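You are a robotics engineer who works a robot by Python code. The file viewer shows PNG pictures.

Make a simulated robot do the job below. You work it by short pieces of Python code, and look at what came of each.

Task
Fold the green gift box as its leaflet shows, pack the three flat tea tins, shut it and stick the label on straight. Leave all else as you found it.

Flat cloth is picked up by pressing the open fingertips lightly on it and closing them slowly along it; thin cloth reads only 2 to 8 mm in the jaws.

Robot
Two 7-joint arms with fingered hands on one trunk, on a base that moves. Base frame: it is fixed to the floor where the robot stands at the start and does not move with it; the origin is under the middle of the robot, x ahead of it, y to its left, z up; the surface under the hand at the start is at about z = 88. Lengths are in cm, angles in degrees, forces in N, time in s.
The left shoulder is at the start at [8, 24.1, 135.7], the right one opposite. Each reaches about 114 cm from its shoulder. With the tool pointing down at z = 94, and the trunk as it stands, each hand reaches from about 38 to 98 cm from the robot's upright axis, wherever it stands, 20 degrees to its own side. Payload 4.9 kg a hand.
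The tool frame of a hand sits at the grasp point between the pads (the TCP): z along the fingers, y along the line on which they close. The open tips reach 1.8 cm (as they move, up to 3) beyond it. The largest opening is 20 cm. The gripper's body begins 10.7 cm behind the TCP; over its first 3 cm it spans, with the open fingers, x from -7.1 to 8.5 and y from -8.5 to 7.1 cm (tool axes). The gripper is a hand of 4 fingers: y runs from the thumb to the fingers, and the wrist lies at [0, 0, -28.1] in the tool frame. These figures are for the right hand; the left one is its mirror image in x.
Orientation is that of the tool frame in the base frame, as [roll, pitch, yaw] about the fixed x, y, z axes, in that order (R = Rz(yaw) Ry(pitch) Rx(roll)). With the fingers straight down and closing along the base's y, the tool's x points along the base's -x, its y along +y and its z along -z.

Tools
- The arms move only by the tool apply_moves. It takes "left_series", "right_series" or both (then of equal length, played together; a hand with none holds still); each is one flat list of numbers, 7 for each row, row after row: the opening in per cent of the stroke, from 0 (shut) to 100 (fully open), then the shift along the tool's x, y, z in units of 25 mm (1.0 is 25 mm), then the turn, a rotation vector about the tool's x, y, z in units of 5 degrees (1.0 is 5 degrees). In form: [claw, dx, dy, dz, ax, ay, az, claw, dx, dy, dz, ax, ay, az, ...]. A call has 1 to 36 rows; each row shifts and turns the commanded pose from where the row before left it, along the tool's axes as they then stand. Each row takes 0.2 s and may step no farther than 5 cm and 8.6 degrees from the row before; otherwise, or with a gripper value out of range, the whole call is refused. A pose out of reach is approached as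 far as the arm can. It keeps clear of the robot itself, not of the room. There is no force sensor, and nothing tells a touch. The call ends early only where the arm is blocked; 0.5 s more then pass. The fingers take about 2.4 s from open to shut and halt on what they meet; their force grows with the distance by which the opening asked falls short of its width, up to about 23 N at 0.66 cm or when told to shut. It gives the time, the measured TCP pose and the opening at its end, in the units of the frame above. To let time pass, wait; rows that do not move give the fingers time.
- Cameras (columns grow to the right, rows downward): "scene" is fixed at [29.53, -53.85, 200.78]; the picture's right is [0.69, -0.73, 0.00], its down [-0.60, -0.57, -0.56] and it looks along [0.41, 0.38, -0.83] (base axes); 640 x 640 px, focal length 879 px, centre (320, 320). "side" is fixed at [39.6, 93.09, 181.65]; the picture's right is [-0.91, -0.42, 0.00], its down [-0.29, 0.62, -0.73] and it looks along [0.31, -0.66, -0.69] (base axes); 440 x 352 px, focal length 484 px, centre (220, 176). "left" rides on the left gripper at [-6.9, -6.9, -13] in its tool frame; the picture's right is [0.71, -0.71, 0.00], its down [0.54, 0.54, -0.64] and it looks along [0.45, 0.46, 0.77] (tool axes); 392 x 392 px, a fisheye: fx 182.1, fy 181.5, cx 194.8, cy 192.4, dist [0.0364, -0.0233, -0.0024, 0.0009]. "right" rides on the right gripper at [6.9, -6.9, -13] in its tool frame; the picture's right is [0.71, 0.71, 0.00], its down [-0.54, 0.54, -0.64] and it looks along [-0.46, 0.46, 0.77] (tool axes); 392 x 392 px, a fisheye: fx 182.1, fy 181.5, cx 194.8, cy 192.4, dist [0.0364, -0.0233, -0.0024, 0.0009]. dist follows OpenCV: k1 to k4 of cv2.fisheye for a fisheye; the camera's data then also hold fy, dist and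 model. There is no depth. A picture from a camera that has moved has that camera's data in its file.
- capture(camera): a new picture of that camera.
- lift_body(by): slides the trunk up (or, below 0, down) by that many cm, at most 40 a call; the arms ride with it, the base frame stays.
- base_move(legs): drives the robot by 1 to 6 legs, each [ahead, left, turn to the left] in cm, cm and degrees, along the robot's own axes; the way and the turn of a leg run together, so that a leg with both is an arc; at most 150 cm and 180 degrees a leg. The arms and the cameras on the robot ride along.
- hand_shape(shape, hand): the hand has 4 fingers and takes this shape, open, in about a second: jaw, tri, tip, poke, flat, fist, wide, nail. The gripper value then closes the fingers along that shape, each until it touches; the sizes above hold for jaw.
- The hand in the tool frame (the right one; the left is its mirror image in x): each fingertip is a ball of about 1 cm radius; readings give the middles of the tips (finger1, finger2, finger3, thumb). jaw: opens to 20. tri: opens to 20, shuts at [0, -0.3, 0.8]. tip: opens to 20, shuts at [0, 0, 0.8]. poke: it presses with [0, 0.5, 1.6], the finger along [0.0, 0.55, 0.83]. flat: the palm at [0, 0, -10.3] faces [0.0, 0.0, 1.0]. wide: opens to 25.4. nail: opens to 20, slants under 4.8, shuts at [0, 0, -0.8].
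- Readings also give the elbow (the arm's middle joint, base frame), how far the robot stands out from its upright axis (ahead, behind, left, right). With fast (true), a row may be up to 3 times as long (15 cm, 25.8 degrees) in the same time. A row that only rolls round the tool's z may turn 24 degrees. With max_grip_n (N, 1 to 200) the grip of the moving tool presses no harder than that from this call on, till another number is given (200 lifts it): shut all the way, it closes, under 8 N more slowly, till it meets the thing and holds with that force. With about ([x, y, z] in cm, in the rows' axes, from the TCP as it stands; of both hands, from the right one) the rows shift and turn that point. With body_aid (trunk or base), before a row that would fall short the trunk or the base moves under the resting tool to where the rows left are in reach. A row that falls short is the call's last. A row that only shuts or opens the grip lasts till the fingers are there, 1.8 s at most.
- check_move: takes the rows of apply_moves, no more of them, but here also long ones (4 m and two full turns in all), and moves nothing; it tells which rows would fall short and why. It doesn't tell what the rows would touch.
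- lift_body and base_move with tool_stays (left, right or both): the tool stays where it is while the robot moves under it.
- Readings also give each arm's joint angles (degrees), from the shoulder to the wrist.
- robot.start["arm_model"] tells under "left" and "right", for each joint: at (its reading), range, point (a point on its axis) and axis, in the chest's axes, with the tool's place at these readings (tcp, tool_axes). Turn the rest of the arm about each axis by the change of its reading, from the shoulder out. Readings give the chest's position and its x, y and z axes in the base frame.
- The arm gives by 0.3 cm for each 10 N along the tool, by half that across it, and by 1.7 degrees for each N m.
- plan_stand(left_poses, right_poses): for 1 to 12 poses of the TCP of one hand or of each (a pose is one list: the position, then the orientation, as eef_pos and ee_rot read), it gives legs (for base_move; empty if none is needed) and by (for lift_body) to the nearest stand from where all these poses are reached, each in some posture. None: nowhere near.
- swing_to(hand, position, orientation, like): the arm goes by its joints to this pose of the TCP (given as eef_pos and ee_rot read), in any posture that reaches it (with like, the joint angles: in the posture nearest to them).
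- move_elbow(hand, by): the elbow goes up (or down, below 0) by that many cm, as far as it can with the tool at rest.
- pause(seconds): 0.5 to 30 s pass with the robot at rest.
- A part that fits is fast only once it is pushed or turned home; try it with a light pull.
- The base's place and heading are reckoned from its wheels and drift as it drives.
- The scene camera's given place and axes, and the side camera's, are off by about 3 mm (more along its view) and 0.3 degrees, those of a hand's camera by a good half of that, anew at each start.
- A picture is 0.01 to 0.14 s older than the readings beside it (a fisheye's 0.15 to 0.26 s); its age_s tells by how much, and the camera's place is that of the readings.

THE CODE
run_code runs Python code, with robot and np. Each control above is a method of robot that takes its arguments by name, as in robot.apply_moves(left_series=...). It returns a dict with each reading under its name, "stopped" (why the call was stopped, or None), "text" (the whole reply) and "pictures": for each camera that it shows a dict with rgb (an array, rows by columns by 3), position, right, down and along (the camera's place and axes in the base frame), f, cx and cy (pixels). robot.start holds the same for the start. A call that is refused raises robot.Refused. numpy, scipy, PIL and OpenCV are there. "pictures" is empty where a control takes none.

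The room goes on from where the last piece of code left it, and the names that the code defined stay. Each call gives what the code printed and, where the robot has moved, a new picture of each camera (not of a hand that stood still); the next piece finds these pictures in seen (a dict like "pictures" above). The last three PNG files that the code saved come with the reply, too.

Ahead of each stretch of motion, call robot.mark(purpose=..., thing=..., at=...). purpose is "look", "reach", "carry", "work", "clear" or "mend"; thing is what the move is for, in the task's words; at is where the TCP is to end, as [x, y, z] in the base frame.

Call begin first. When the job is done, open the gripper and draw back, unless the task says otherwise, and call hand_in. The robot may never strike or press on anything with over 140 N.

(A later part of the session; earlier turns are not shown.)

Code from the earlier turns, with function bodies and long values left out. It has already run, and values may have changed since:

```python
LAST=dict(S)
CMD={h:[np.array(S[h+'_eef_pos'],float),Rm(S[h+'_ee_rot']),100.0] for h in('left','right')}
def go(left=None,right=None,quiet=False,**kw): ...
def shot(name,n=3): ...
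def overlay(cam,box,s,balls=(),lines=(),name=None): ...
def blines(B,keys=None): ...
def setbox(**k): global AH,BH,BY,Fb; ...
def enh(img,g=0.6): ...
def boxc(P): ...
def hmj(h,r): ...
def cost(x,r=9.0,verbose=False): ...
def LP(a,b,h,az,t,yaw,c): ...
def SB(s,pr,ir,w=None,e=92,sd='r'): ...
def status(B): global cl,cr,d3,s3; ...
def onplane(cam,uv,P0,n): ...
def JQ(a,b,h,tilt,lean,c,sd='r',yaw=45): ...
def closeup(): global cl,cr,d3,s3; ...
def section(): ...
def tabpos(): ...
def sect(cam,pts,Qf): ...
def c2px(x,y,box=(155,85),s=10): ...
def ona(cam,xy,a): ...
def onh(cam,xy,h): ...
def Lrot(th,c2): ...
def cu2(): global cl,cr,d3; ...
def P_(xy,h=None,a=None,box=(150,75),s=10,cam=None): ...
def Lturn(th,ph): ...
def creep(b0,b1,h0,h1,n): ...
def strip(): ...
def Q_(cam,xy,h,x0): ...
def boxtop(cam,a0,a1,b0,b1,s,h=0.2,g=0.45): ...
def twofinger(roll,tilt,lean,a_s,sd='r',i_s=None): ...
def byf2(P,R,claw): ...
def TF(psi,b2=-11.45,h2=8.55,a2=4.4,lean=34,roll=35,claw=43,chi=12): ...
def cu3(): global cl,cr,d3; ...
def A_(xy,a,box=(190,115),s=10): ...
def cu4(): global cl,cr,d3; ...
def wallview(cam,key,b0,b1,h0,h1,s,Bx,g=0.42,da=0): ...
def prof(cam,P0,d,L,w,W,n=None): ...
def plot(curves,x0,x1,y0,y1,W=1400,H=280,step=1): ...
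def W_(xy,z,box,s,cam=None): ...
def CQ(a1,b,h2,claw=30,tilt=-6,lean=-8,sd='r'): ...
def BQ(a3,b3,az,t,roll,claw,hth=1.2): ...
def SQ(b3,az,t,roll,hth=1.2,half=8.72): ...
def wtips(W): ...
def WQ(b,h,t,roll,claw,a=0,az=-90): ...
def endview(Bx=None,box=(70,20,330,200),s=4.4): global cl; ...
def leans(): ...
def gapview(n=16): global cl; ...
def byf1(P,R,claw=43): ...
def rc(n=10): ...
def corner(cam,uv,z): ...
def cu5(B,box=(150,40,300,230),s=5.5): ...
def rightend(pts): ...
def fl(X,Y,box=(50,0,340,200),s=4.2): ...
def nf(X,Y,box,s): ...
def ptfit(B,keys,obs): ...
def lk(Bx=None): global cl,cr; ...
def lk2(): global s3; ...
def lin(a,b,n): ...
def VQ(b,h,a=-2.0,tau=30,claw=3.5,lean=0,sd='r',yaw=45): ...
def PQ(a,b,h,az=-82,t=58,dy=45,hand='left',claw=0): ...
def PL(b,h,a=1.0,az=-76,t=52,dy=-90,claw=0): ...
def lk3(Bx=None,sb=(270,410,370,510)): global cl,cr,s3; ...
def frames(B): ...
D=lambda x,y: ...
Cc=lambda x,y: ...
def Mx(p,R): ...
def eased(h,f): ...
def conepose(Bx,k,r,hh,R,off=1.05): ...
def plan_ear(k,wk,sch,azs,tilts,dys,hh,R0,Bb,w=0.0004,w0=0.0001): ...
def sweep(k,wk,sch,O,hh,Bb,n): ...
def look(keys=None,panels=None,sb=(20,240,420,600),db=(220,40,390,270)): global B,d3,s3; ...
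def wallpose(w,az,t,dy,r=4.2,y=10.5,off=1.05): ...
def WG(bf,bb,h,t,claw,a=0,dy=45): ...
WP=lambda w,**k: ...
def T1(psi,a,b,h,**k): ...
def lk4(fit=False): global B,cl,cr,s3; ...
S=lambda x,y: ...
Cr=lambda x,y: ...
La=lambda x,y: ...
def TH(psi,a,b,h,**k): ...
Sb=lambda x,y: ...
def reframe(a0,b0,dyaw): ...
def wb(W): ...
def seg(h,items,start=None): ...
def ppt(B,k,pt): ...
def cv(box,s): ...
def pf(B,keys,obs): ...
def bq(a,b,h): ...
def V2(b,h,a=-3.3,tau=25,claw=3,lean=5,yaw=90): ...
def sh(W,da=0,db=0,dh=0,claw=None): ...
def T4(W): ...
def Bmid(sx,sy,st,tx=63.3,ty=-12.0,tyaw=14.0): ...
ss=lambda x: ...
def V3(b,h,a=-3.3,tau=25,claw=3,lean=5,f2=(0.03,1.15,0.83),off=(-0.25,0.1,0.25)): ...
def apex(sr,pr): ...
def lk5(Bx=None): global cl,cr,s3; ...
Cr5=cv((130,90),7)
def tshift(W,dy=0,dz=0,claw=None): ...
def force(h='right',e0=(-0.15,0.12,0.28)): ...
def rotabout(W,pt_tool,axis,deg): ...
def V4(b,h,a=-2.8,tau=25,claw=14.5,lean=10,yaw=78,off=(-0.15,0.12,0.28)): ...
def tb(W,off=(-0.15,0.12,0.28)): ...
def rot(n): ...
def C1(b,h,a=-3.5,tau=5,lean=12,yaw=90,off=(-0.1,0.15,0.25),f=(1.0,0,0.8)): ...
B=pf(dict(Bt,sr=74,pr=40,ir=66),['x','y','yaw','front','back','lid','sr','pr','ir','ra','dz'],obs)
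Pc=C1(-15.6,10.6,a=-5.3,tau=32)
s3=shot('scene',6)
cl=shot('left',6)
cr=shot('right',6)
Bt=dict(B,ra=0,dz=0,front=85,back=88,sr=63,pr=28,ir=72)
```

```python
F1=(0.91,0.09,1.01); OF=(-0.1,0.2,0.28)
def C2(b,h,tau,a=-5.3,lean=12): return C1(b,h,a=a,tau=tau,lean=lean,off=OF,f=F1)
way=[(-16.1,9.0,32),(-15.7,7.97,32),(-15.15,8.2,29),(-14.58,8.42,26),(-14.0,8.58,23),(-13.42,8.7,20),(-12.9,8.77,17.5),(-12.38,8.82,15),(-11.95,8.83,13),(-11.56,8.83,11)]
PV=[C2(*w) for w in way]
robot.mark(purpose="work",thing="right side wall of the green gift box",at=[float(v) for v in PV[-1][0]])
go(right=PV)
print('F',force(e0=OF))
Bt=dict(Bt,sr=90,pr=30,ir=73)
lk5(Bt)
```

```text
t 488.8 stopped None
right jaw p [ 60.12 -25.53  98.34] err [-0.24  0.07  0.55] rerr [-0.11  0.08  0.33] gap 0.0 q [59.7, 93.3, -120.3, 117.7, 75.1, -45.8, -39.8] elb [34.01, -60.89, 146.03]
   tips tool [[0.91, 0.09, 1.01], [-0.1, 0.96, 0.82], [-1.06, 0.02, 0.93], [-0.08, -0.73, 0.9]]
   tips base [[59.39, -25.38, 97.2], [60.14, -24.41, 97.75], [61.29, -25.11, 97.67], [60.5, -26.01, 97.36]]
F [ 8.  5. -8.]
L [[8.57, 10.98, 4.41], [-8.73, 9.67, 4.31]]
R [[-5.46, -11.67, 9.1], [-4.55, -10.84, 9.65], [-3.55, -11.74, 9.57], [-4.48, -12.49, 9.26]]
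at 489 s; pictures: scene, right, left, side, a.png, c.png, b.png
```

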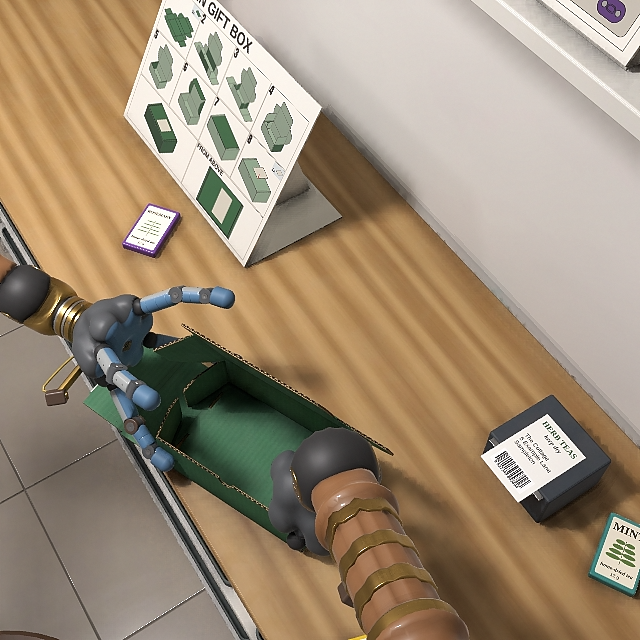

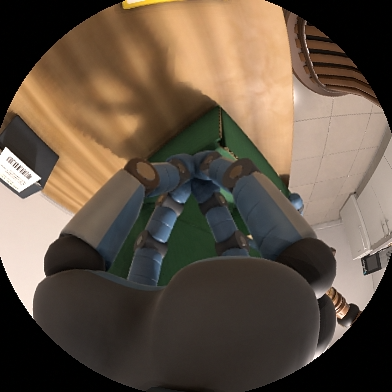

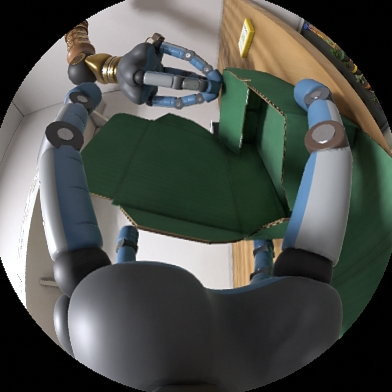

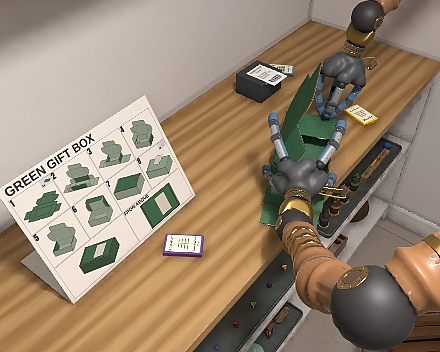

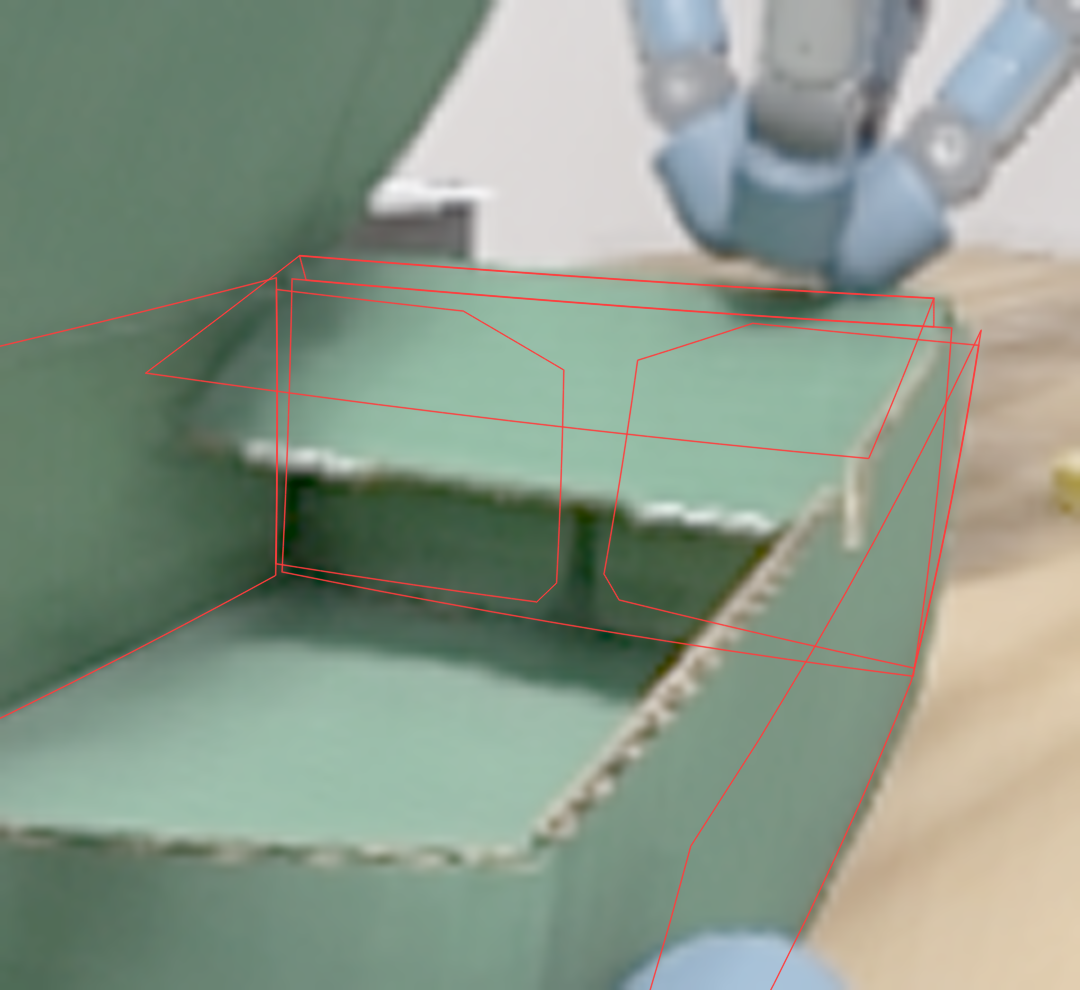

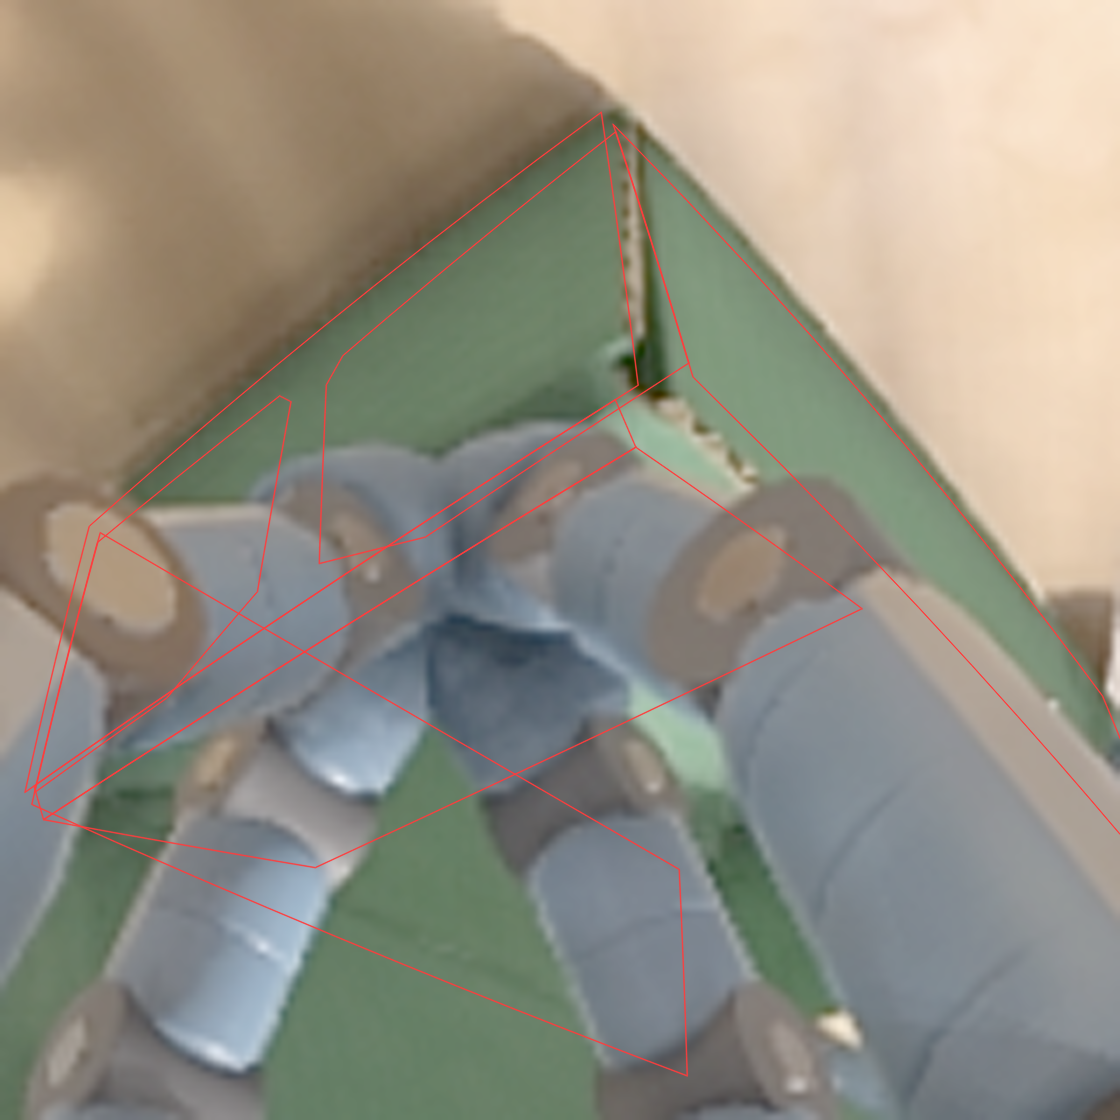

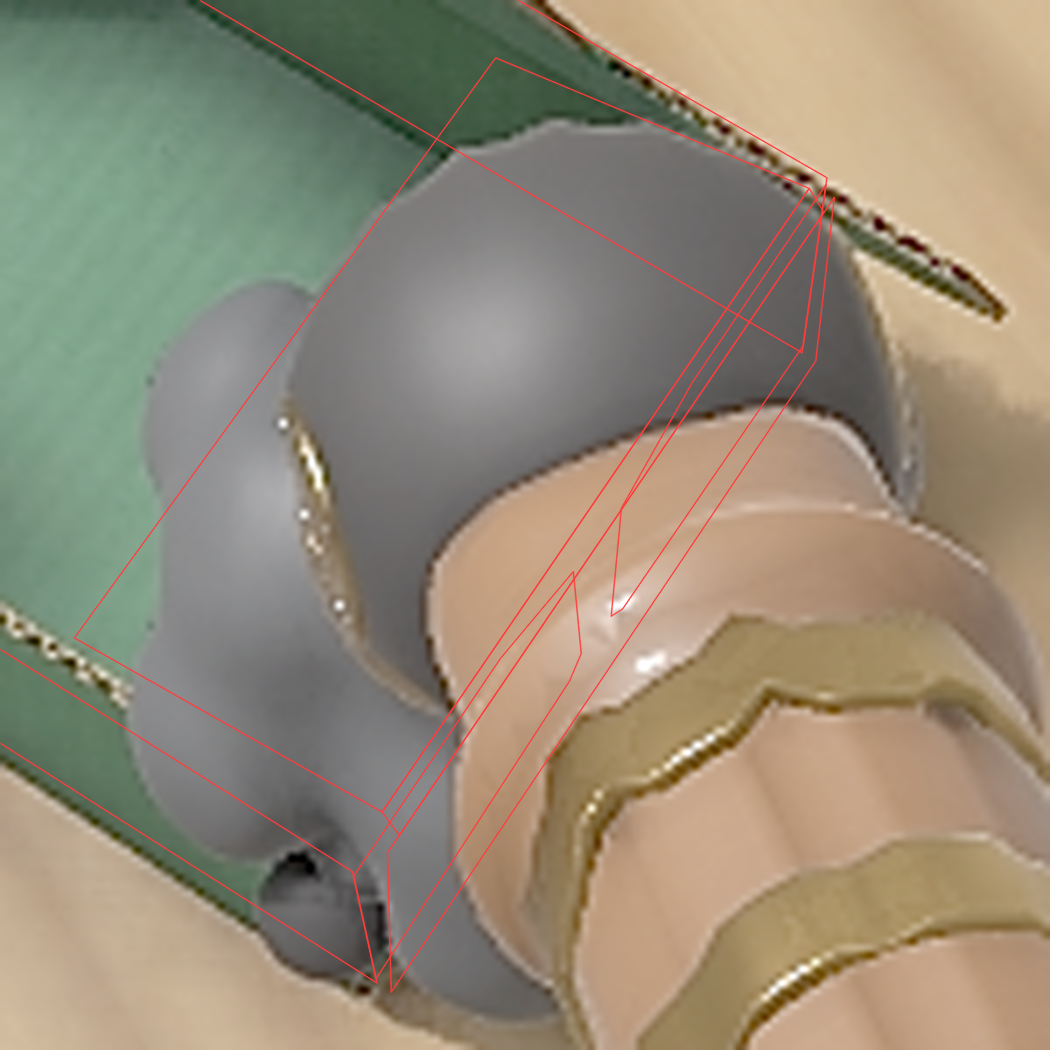

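```python
cr=shot('right',12)
obs=[(cr,'sr',(0,-7.68),Cr5(622,112)),(cr,'sr',(7.28,-7.68),Cr5(640,342)),(cr,'front',(7.35,11.55),Cr5(668,402)),(cr,'front',(0,11.55),Cr5(640,126)),(cr,'ir',(0,-7.3),Cr5(614,396)),(cr,'pr',(0,-7.3),Cr5(606,356)),
(cl,'front',(7.35,-11.55),La(545,852)),(cl,'ir',(7.08,7.1),La(188,435)),(cl,'front',(0,11.55),La(918,682))]
B=pf(dict(Bt,front=92,back=92),['x','y','yaw','front','sr','pr','ir'],obs)
print('apex',boxc(ppt(B,'ir',(0,-5.4))),'corner',boxc(ppt(B,'pr',(0,-5.4))),'foot',boxc(ppt(B,'sr',(0,-5.4))))
print(LAST['left_finger_gap'],LAST['left_fingertips'])
overlay(dict(cr,rgb=enh(cr['rgb'],0.45)),(190,95,260,175),14,lines=blines(B,('sr','pr','ir','front')),name='c.png')
overlay(dict(cr,rgb=enh(cr['rgb'],0.45)),(190,95,260,175),14,lines=[],name='b.png')
```

```text
{'x': 62.58, 'y': -12.82, 'yaw': 9.07, 'front': 91.94, 'sr': 83.2, 'pr': 12.66, 'ir': 111.03} [[0.6, 0.0], [-1.3, 0.2], [0.4, 1.3], [-0.3, -0.2], [0.1, 0.3], [0.2, 0.3], [-2.4, -0.2], [-0.2, -1.2], [0.7, -0.7]]
apex [ -5.75 -12.42   7.95] corner [ -5.75 -12.49   7.23] foot [ -5.73 -11.63   0.  ]
21.63 [[-11.59, 0.02, 0.5], [0.06, 11.49, 0.48], [12.23, 0.13, 0.07], [0.04, -12.21, 0.2]]
at 489 s; pictures: c.png, b.png
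```

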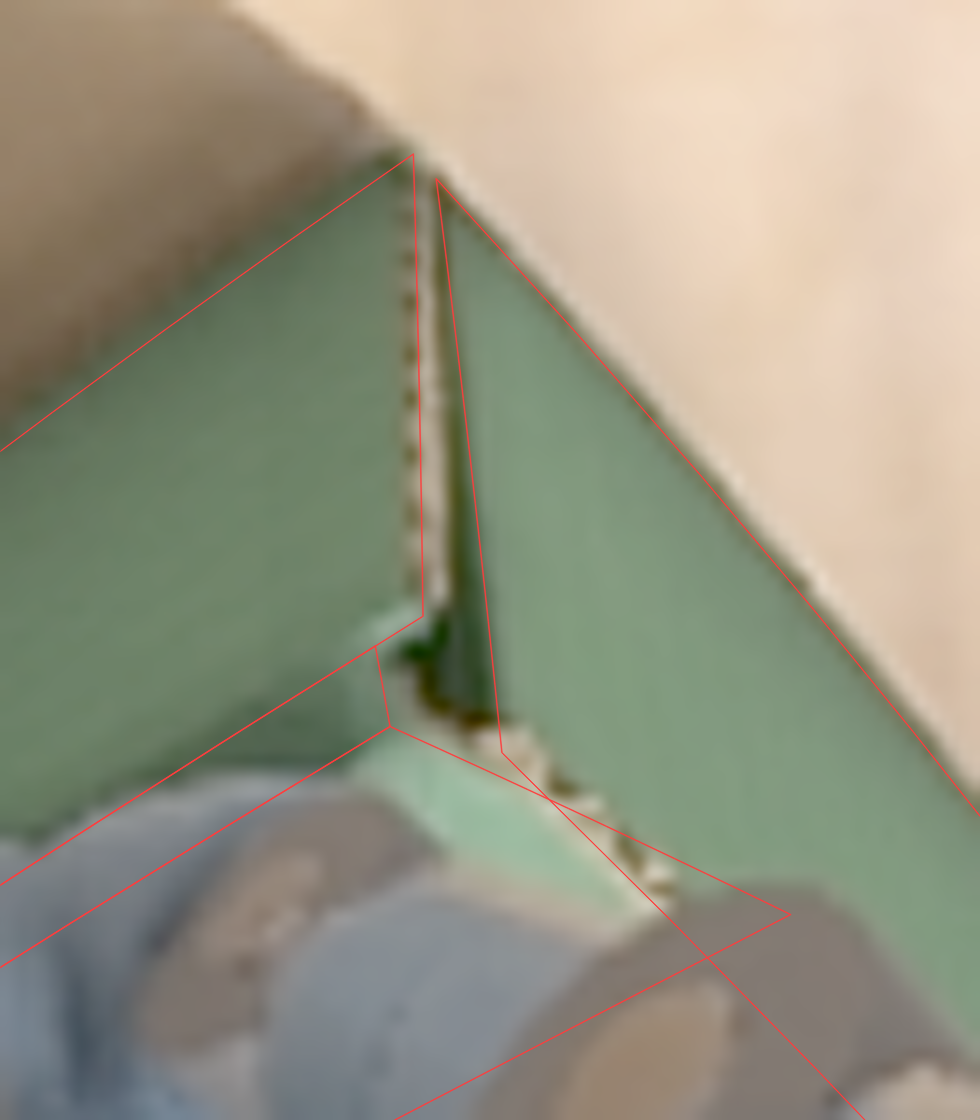

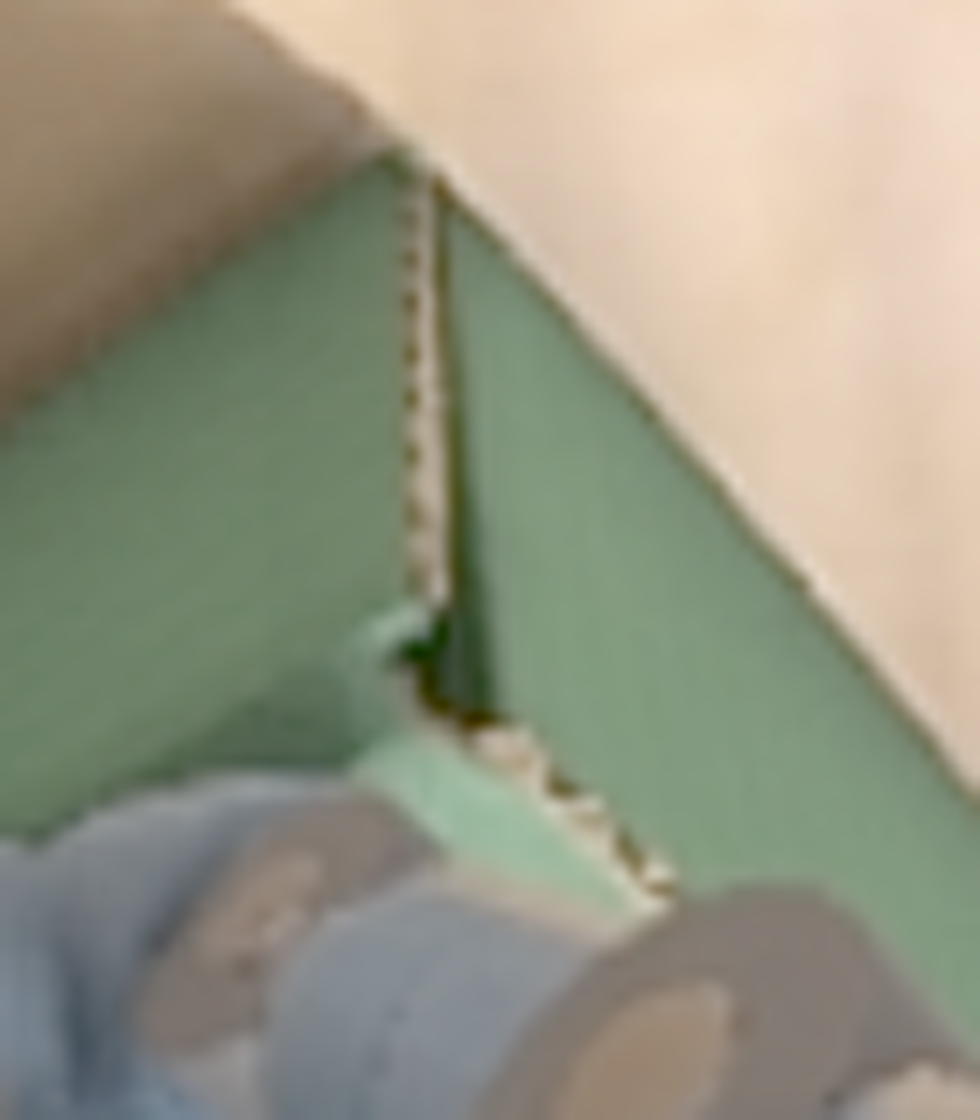

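```python
go(left=seg('left',[(sh(CMD['left'],0,0,-0.1),1)]),max_grip_n=4,quiet=True)
T1a=C2(-11.05,8.65,13); T1b=C2(-10.4,8.2,13)
go(right=seg('right',[(T1a,2),(T1b,3),(T1b,1)]))
print('F',force(e0=OF))
Bt=dict(B,sr=90,pr=38,ir=80,back=92)
lk5(Bt)
overlay(dict(cr,rgb=enh(cr['rgb'],0.45)),(190,95,260,175),12,lines=blines(Bt,('sr','pr','ir','front')),name='b.png')
```

```text
t 490.7 stopped None
right jaw p [ 59.99 -24.5   97.99] err [-0.17 -0.01  0.84] rerr [-0.25 -0.25 -0.11] gap 0.0 q [59.8, 92.0, -120.1, 117.5, 75.4, -44.9, -40.3] elb [33.38, -61.01, 144.87]
   tips tool [[0.96, 0.13, 0.93], [-0.1, 0.96, 0.82], [-1.06, 0.02, 0.93], [-0.08, -0.73, 0.9]]
   tips base [[59.19, -24.31, 96.93], [60.01, -23.36, 97.44], [61.16, -24.06, 97.33], [60.37, -24.95, 96.99]]
F [  3.   8. -18.]
L [[8.72, 10.94, 4.21], [-8.71, 9.63, 4.24]]
R [[-5.47, -10.57, 8.83], [-4.49, -9.79, 9.34], [-3.49, -10.68, 9.23], [-4.42, -11.42, 8.89]]
at 491 s; pictures: scene, right, side, a.png, c.png, b.png
```

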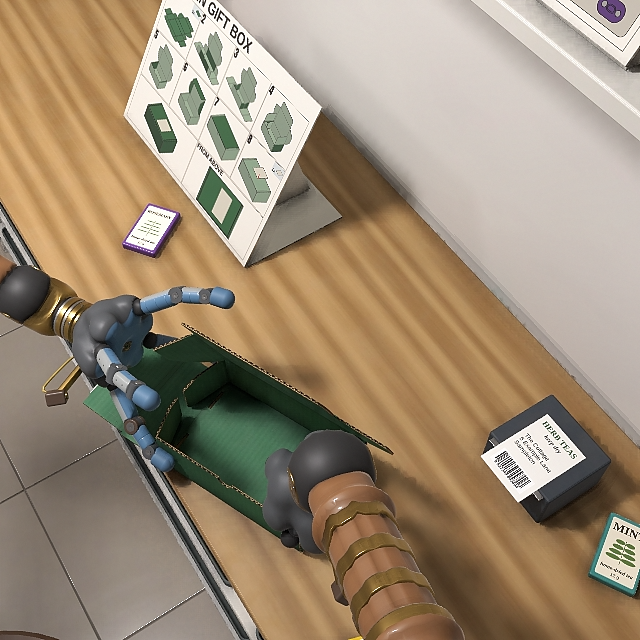

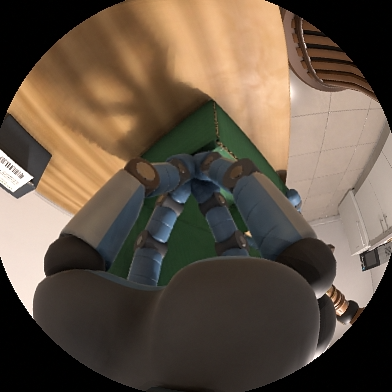

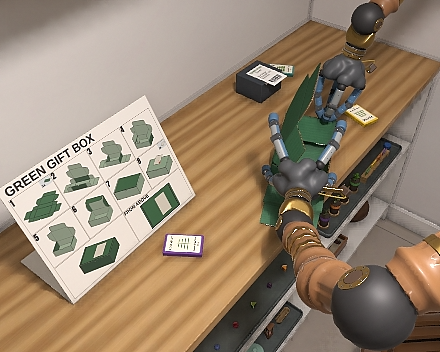

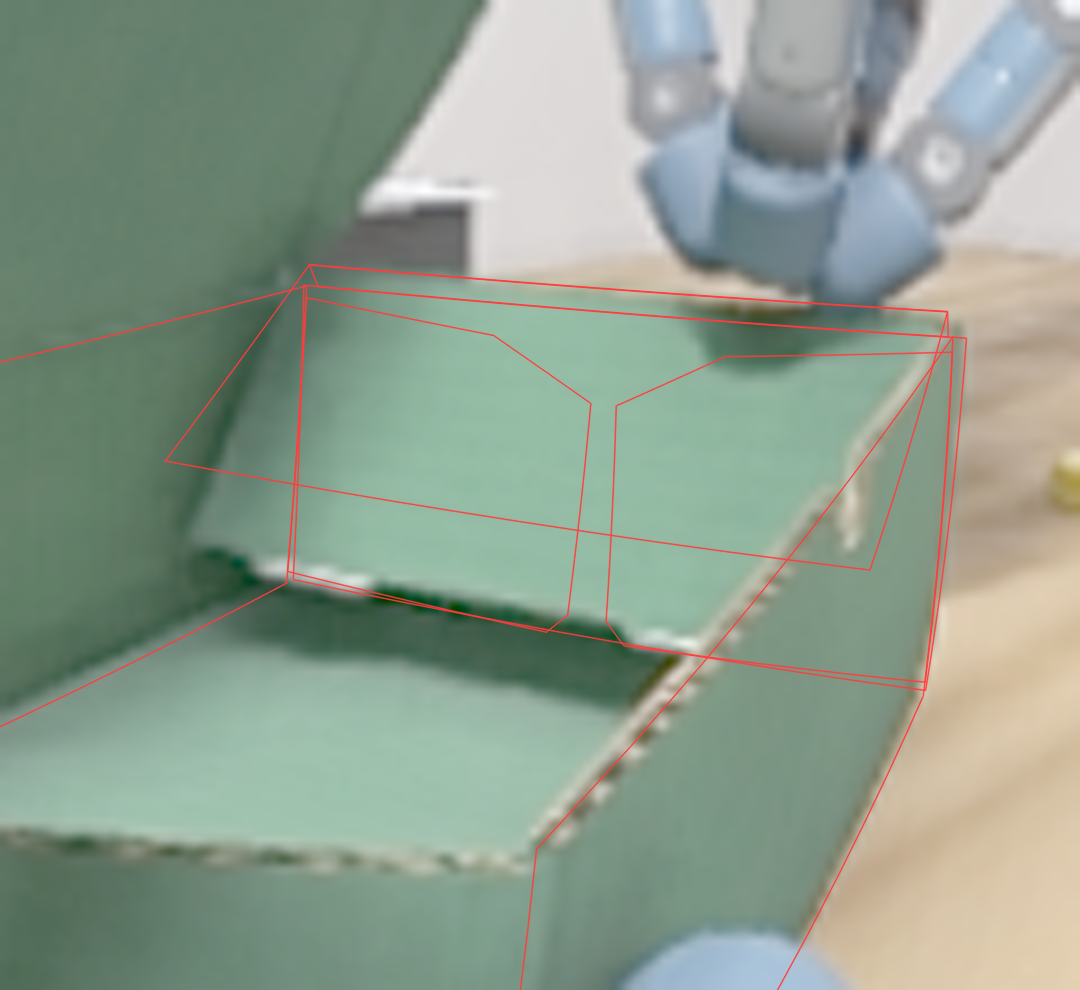

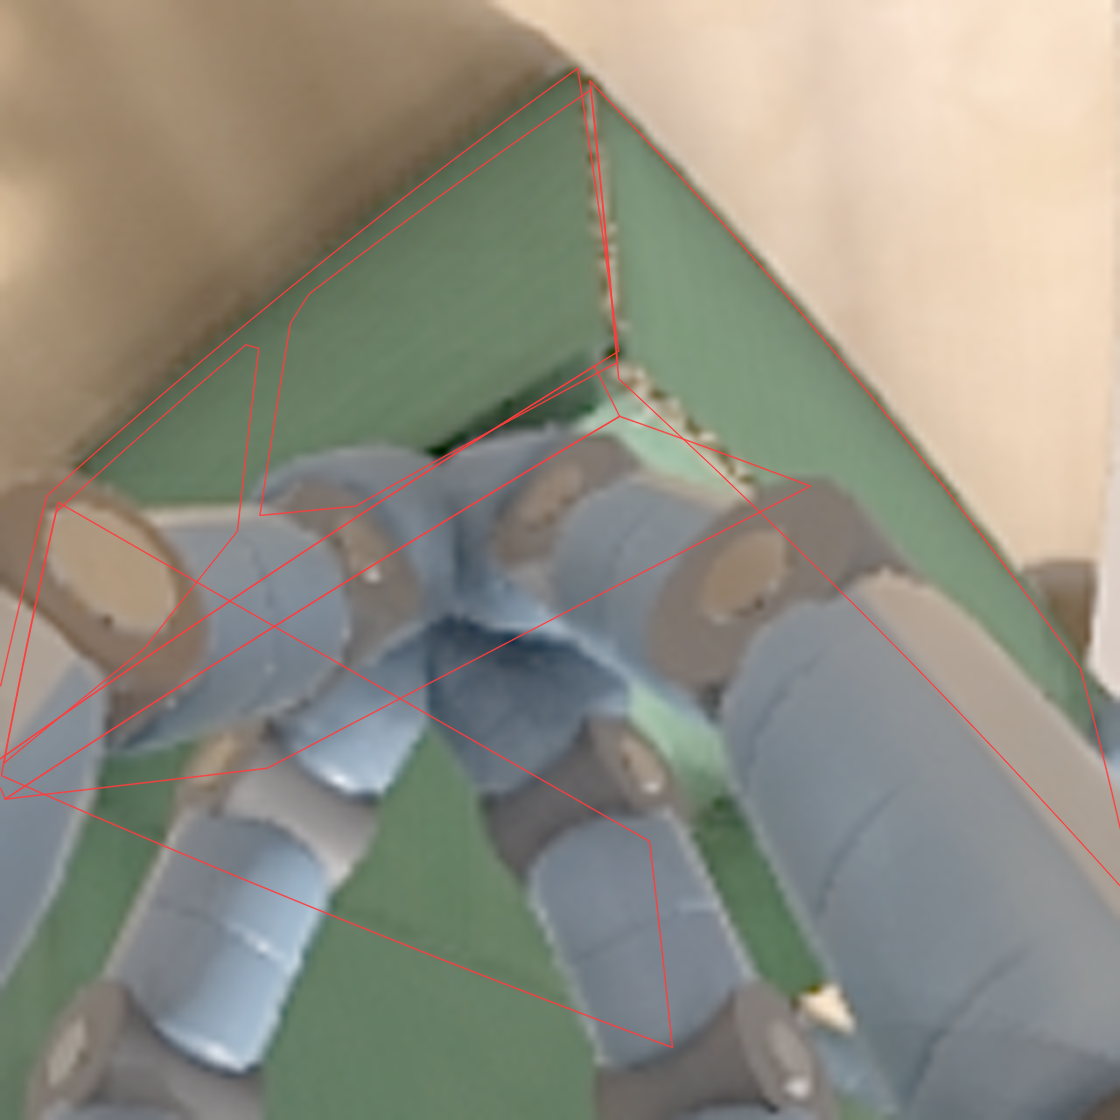

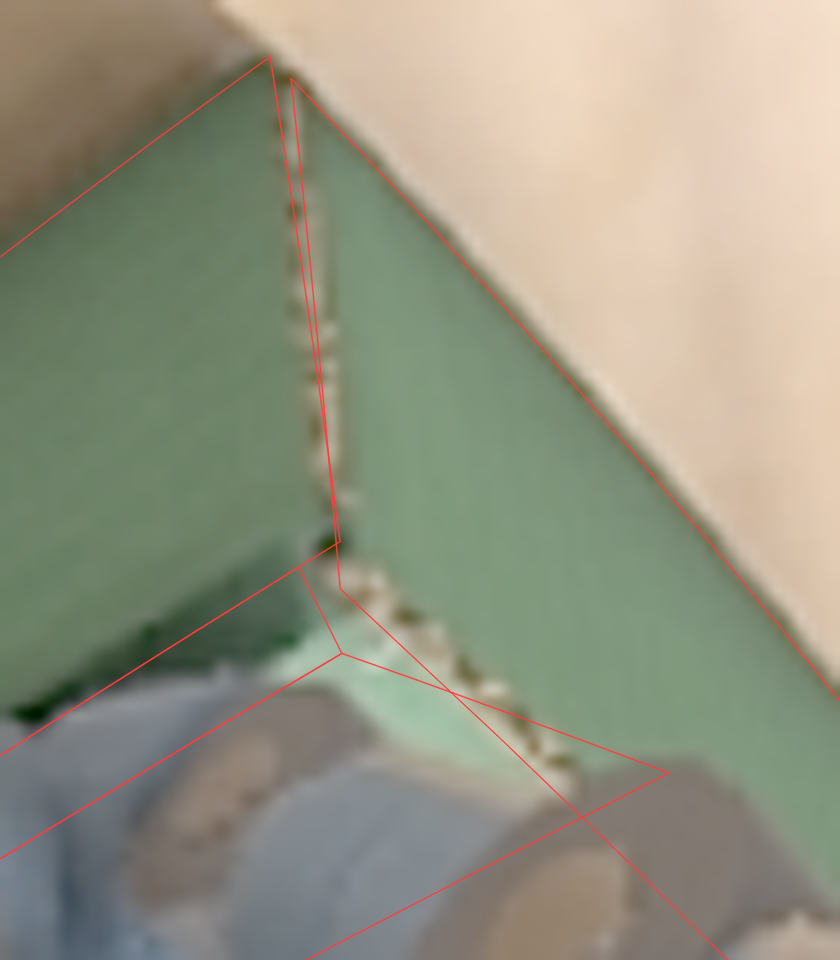

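```python
T2=C2(-10.15,7.2,11)
robot.mark(purpose="work",thing="right inner side panel of the green gift box",at=[float(v) for v in T2[0]])
go(right=seg('right',[(T2,4),(T2,1)]))
print('F',force(e0=OF))
Bt=dict(B,sr=90,pr=75,ir=80,back=92)
lk5(Bt)
overlay(dict(cr,rgb=enh(cr['rgb'],0.45)),(190,95,260,175),12,lines=blines(Bt,('sr','pr','ir','front')),name='b.png')
```

```text
t 491.8 stopped None
right jaw p [ 59.89 -24.49  97.9 ] err [-0.22 -0.27  1.74] rerr [-0.17 -0.13 -0.19] gap 0.0 q [58.7, 92.1, -120.3, 117.8, 73.2, -46.4, -37.5] elb [34.38, -60.26, 144.84]
   tips tool [[0.76, 0.2, 1.0], [-0.24, 1.01, 0.86], [-1.06, 0.02, 0.93], [-0.08, -0.73, 0.9]]
   tips base [[59.29, -24.21, 96.82], [60.05, -23.29, 97.31], [61.06, -24.08, 97.23], [60.27, -24.98, 96.92]]
F [  3.  20. -48.]
L [[8.62, 11.06, 4.38], [-8.79, 9.62, 4.32]]
R [[-5.36, -10.49, 8.72], [-4.44, -9.72, 9.21], [-3.58, -10.69, 9.13], [-4.52, -11.43, 8.82]]
at 492 s; pictures: scene, side, a.png, c.png, b.png
```

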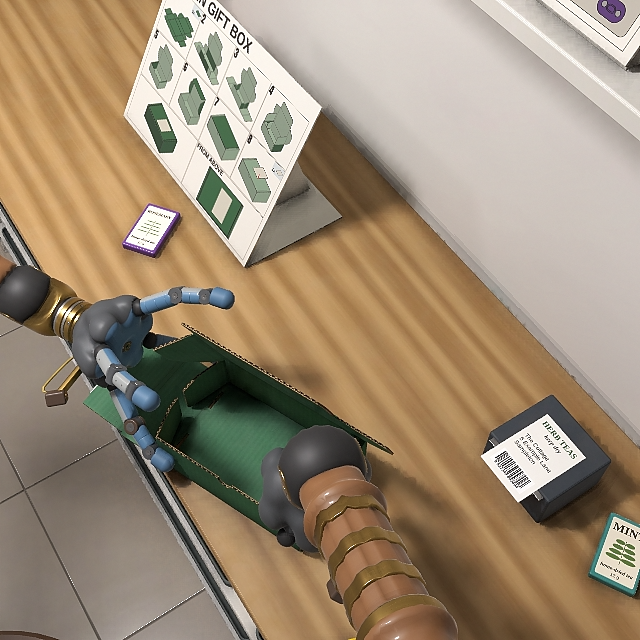

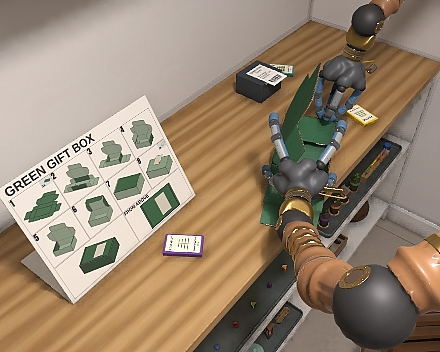

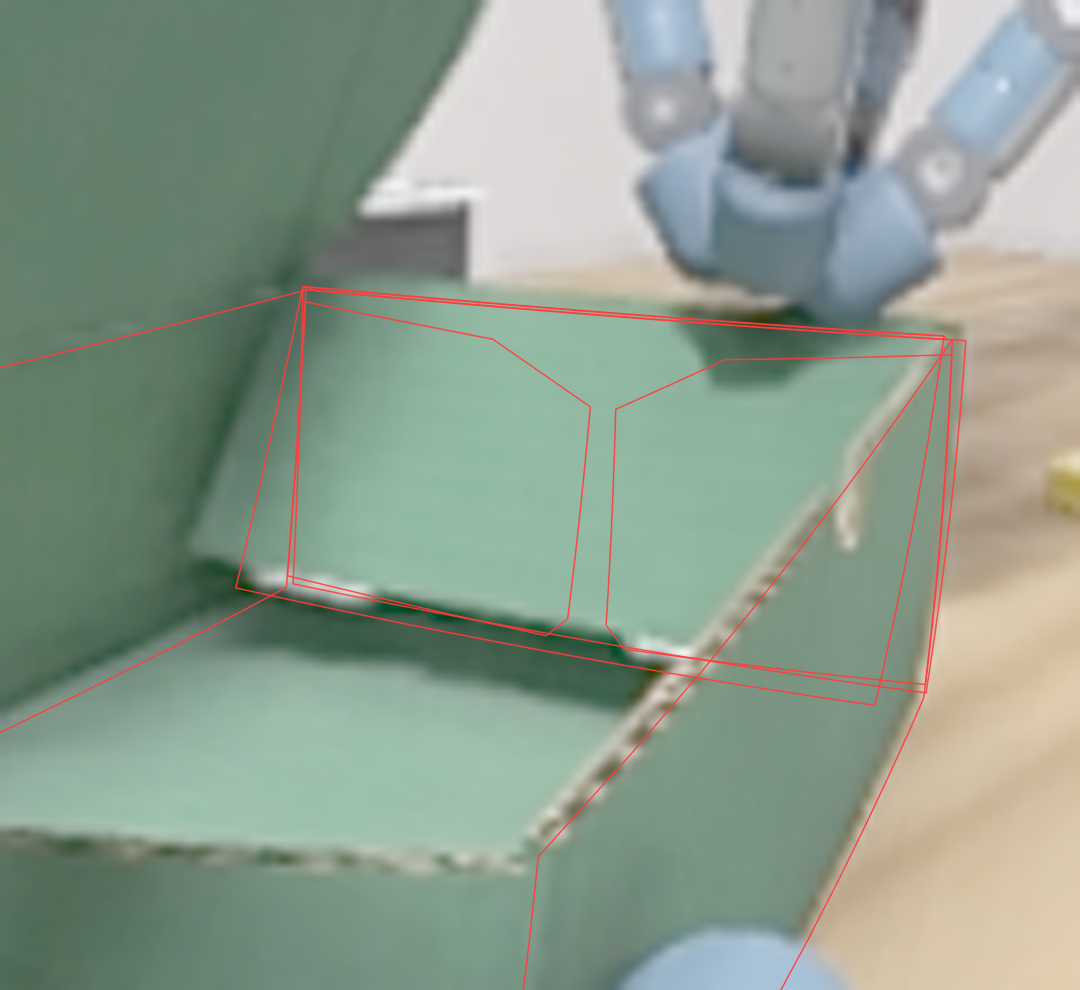

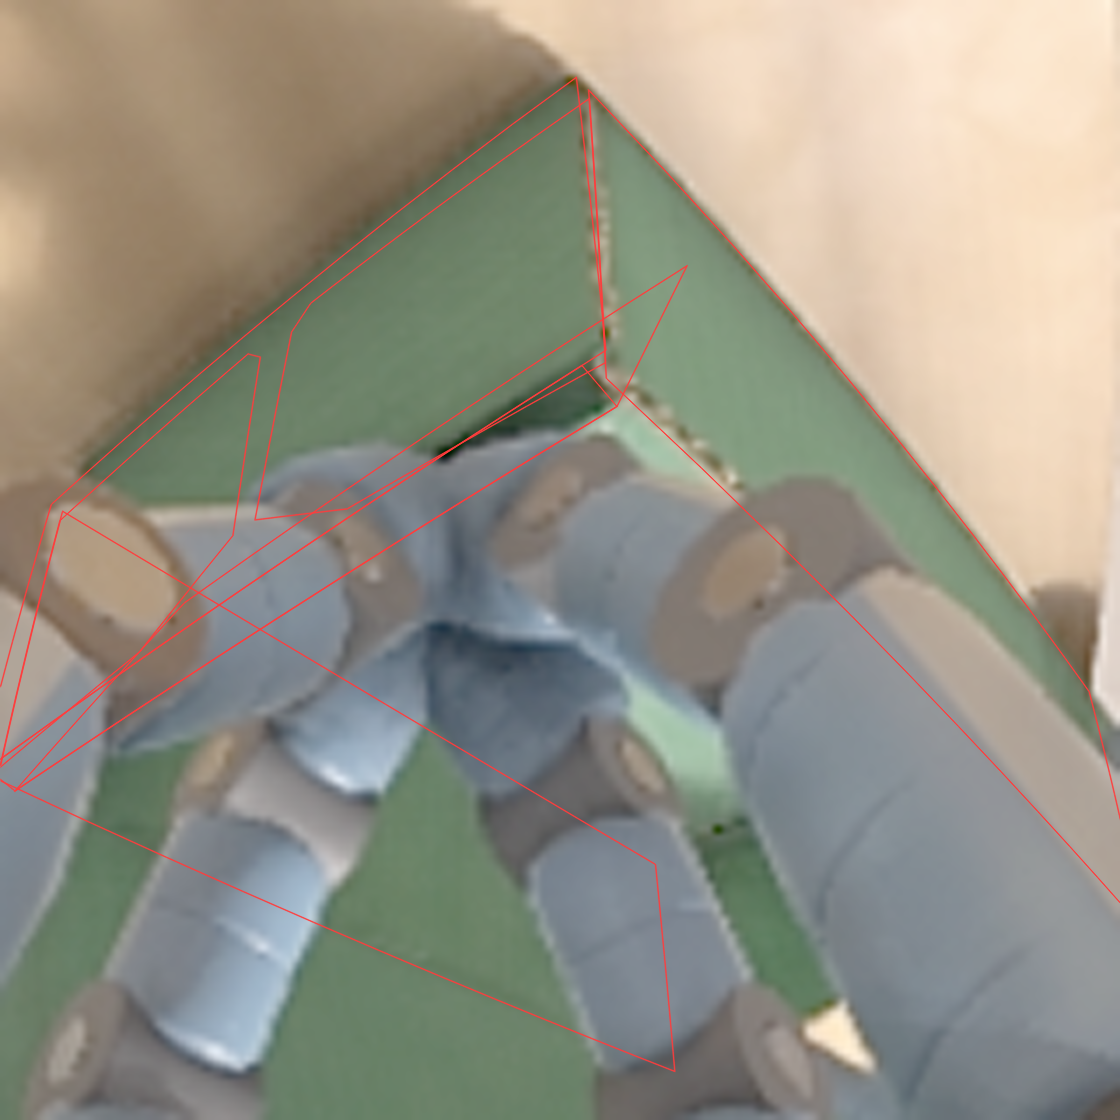

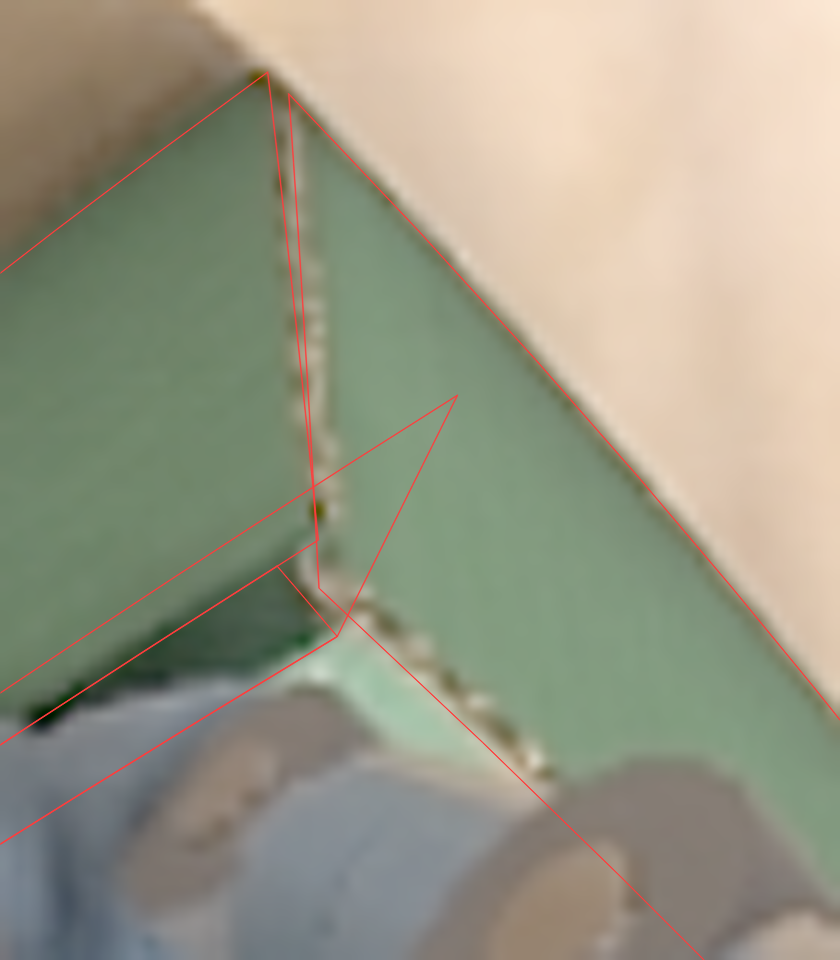

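```python
T3=C2(-10.42,8.25,11)
go(right=seg('right',[(T3,3)]),quiet=True)
go(left=seg('left',[(sh(CMD['left'],0,0,0.25,claw=94),2)]),max_grip_n=4)
print('F',force(e0=OF))
Bt=dict(B,sr=90,pr=62,ir=80,back=86,front=86)
lk5(Bt)
overlay(dict(cr,rgb=enh(cr['rgb'],0.45)),(190,95,260,175),12,lines=blines(Bt,('sr','pr','ir','front')),name='b.png')
```

```text
t 494.2 stopped None
left wide p [ 60.85  -2.94 101.38] err [-0.01 -0.14  0.04] rerr [0.11 0.13 0.16] gap 23.94 q [51.3, 66.8, -129.2, 97.3, 35.1, 33.6, 63.3] elb [35.52, 53.42, 125.38]
   tips tool [[-12.95, 0.0, -0.54], [0.06, 12.92, -0.42], [12.96, -0.01, -0.45], [-0.05, -13.02, -0.59]]
   tips base [[51.86, -4.69, 110.55], [69.66, -0.29, 110.46], [69.59, -0.23, 92.19], [51.73, -4.63, 92.23]]
F [  6.   1. -16.]
L [[9.05, 11.27, 4.09], [-9.31, 10.12, 4.13]]
R [[-5.42, -10.37, 8.92], [-4.51, -9.61, 9.25], [-3.52, -10.56, 9.19], [-4.46, -11.3, 8.87]]
at 494 s; pictures: scene, left, side, a.png, c.png, b.png
```

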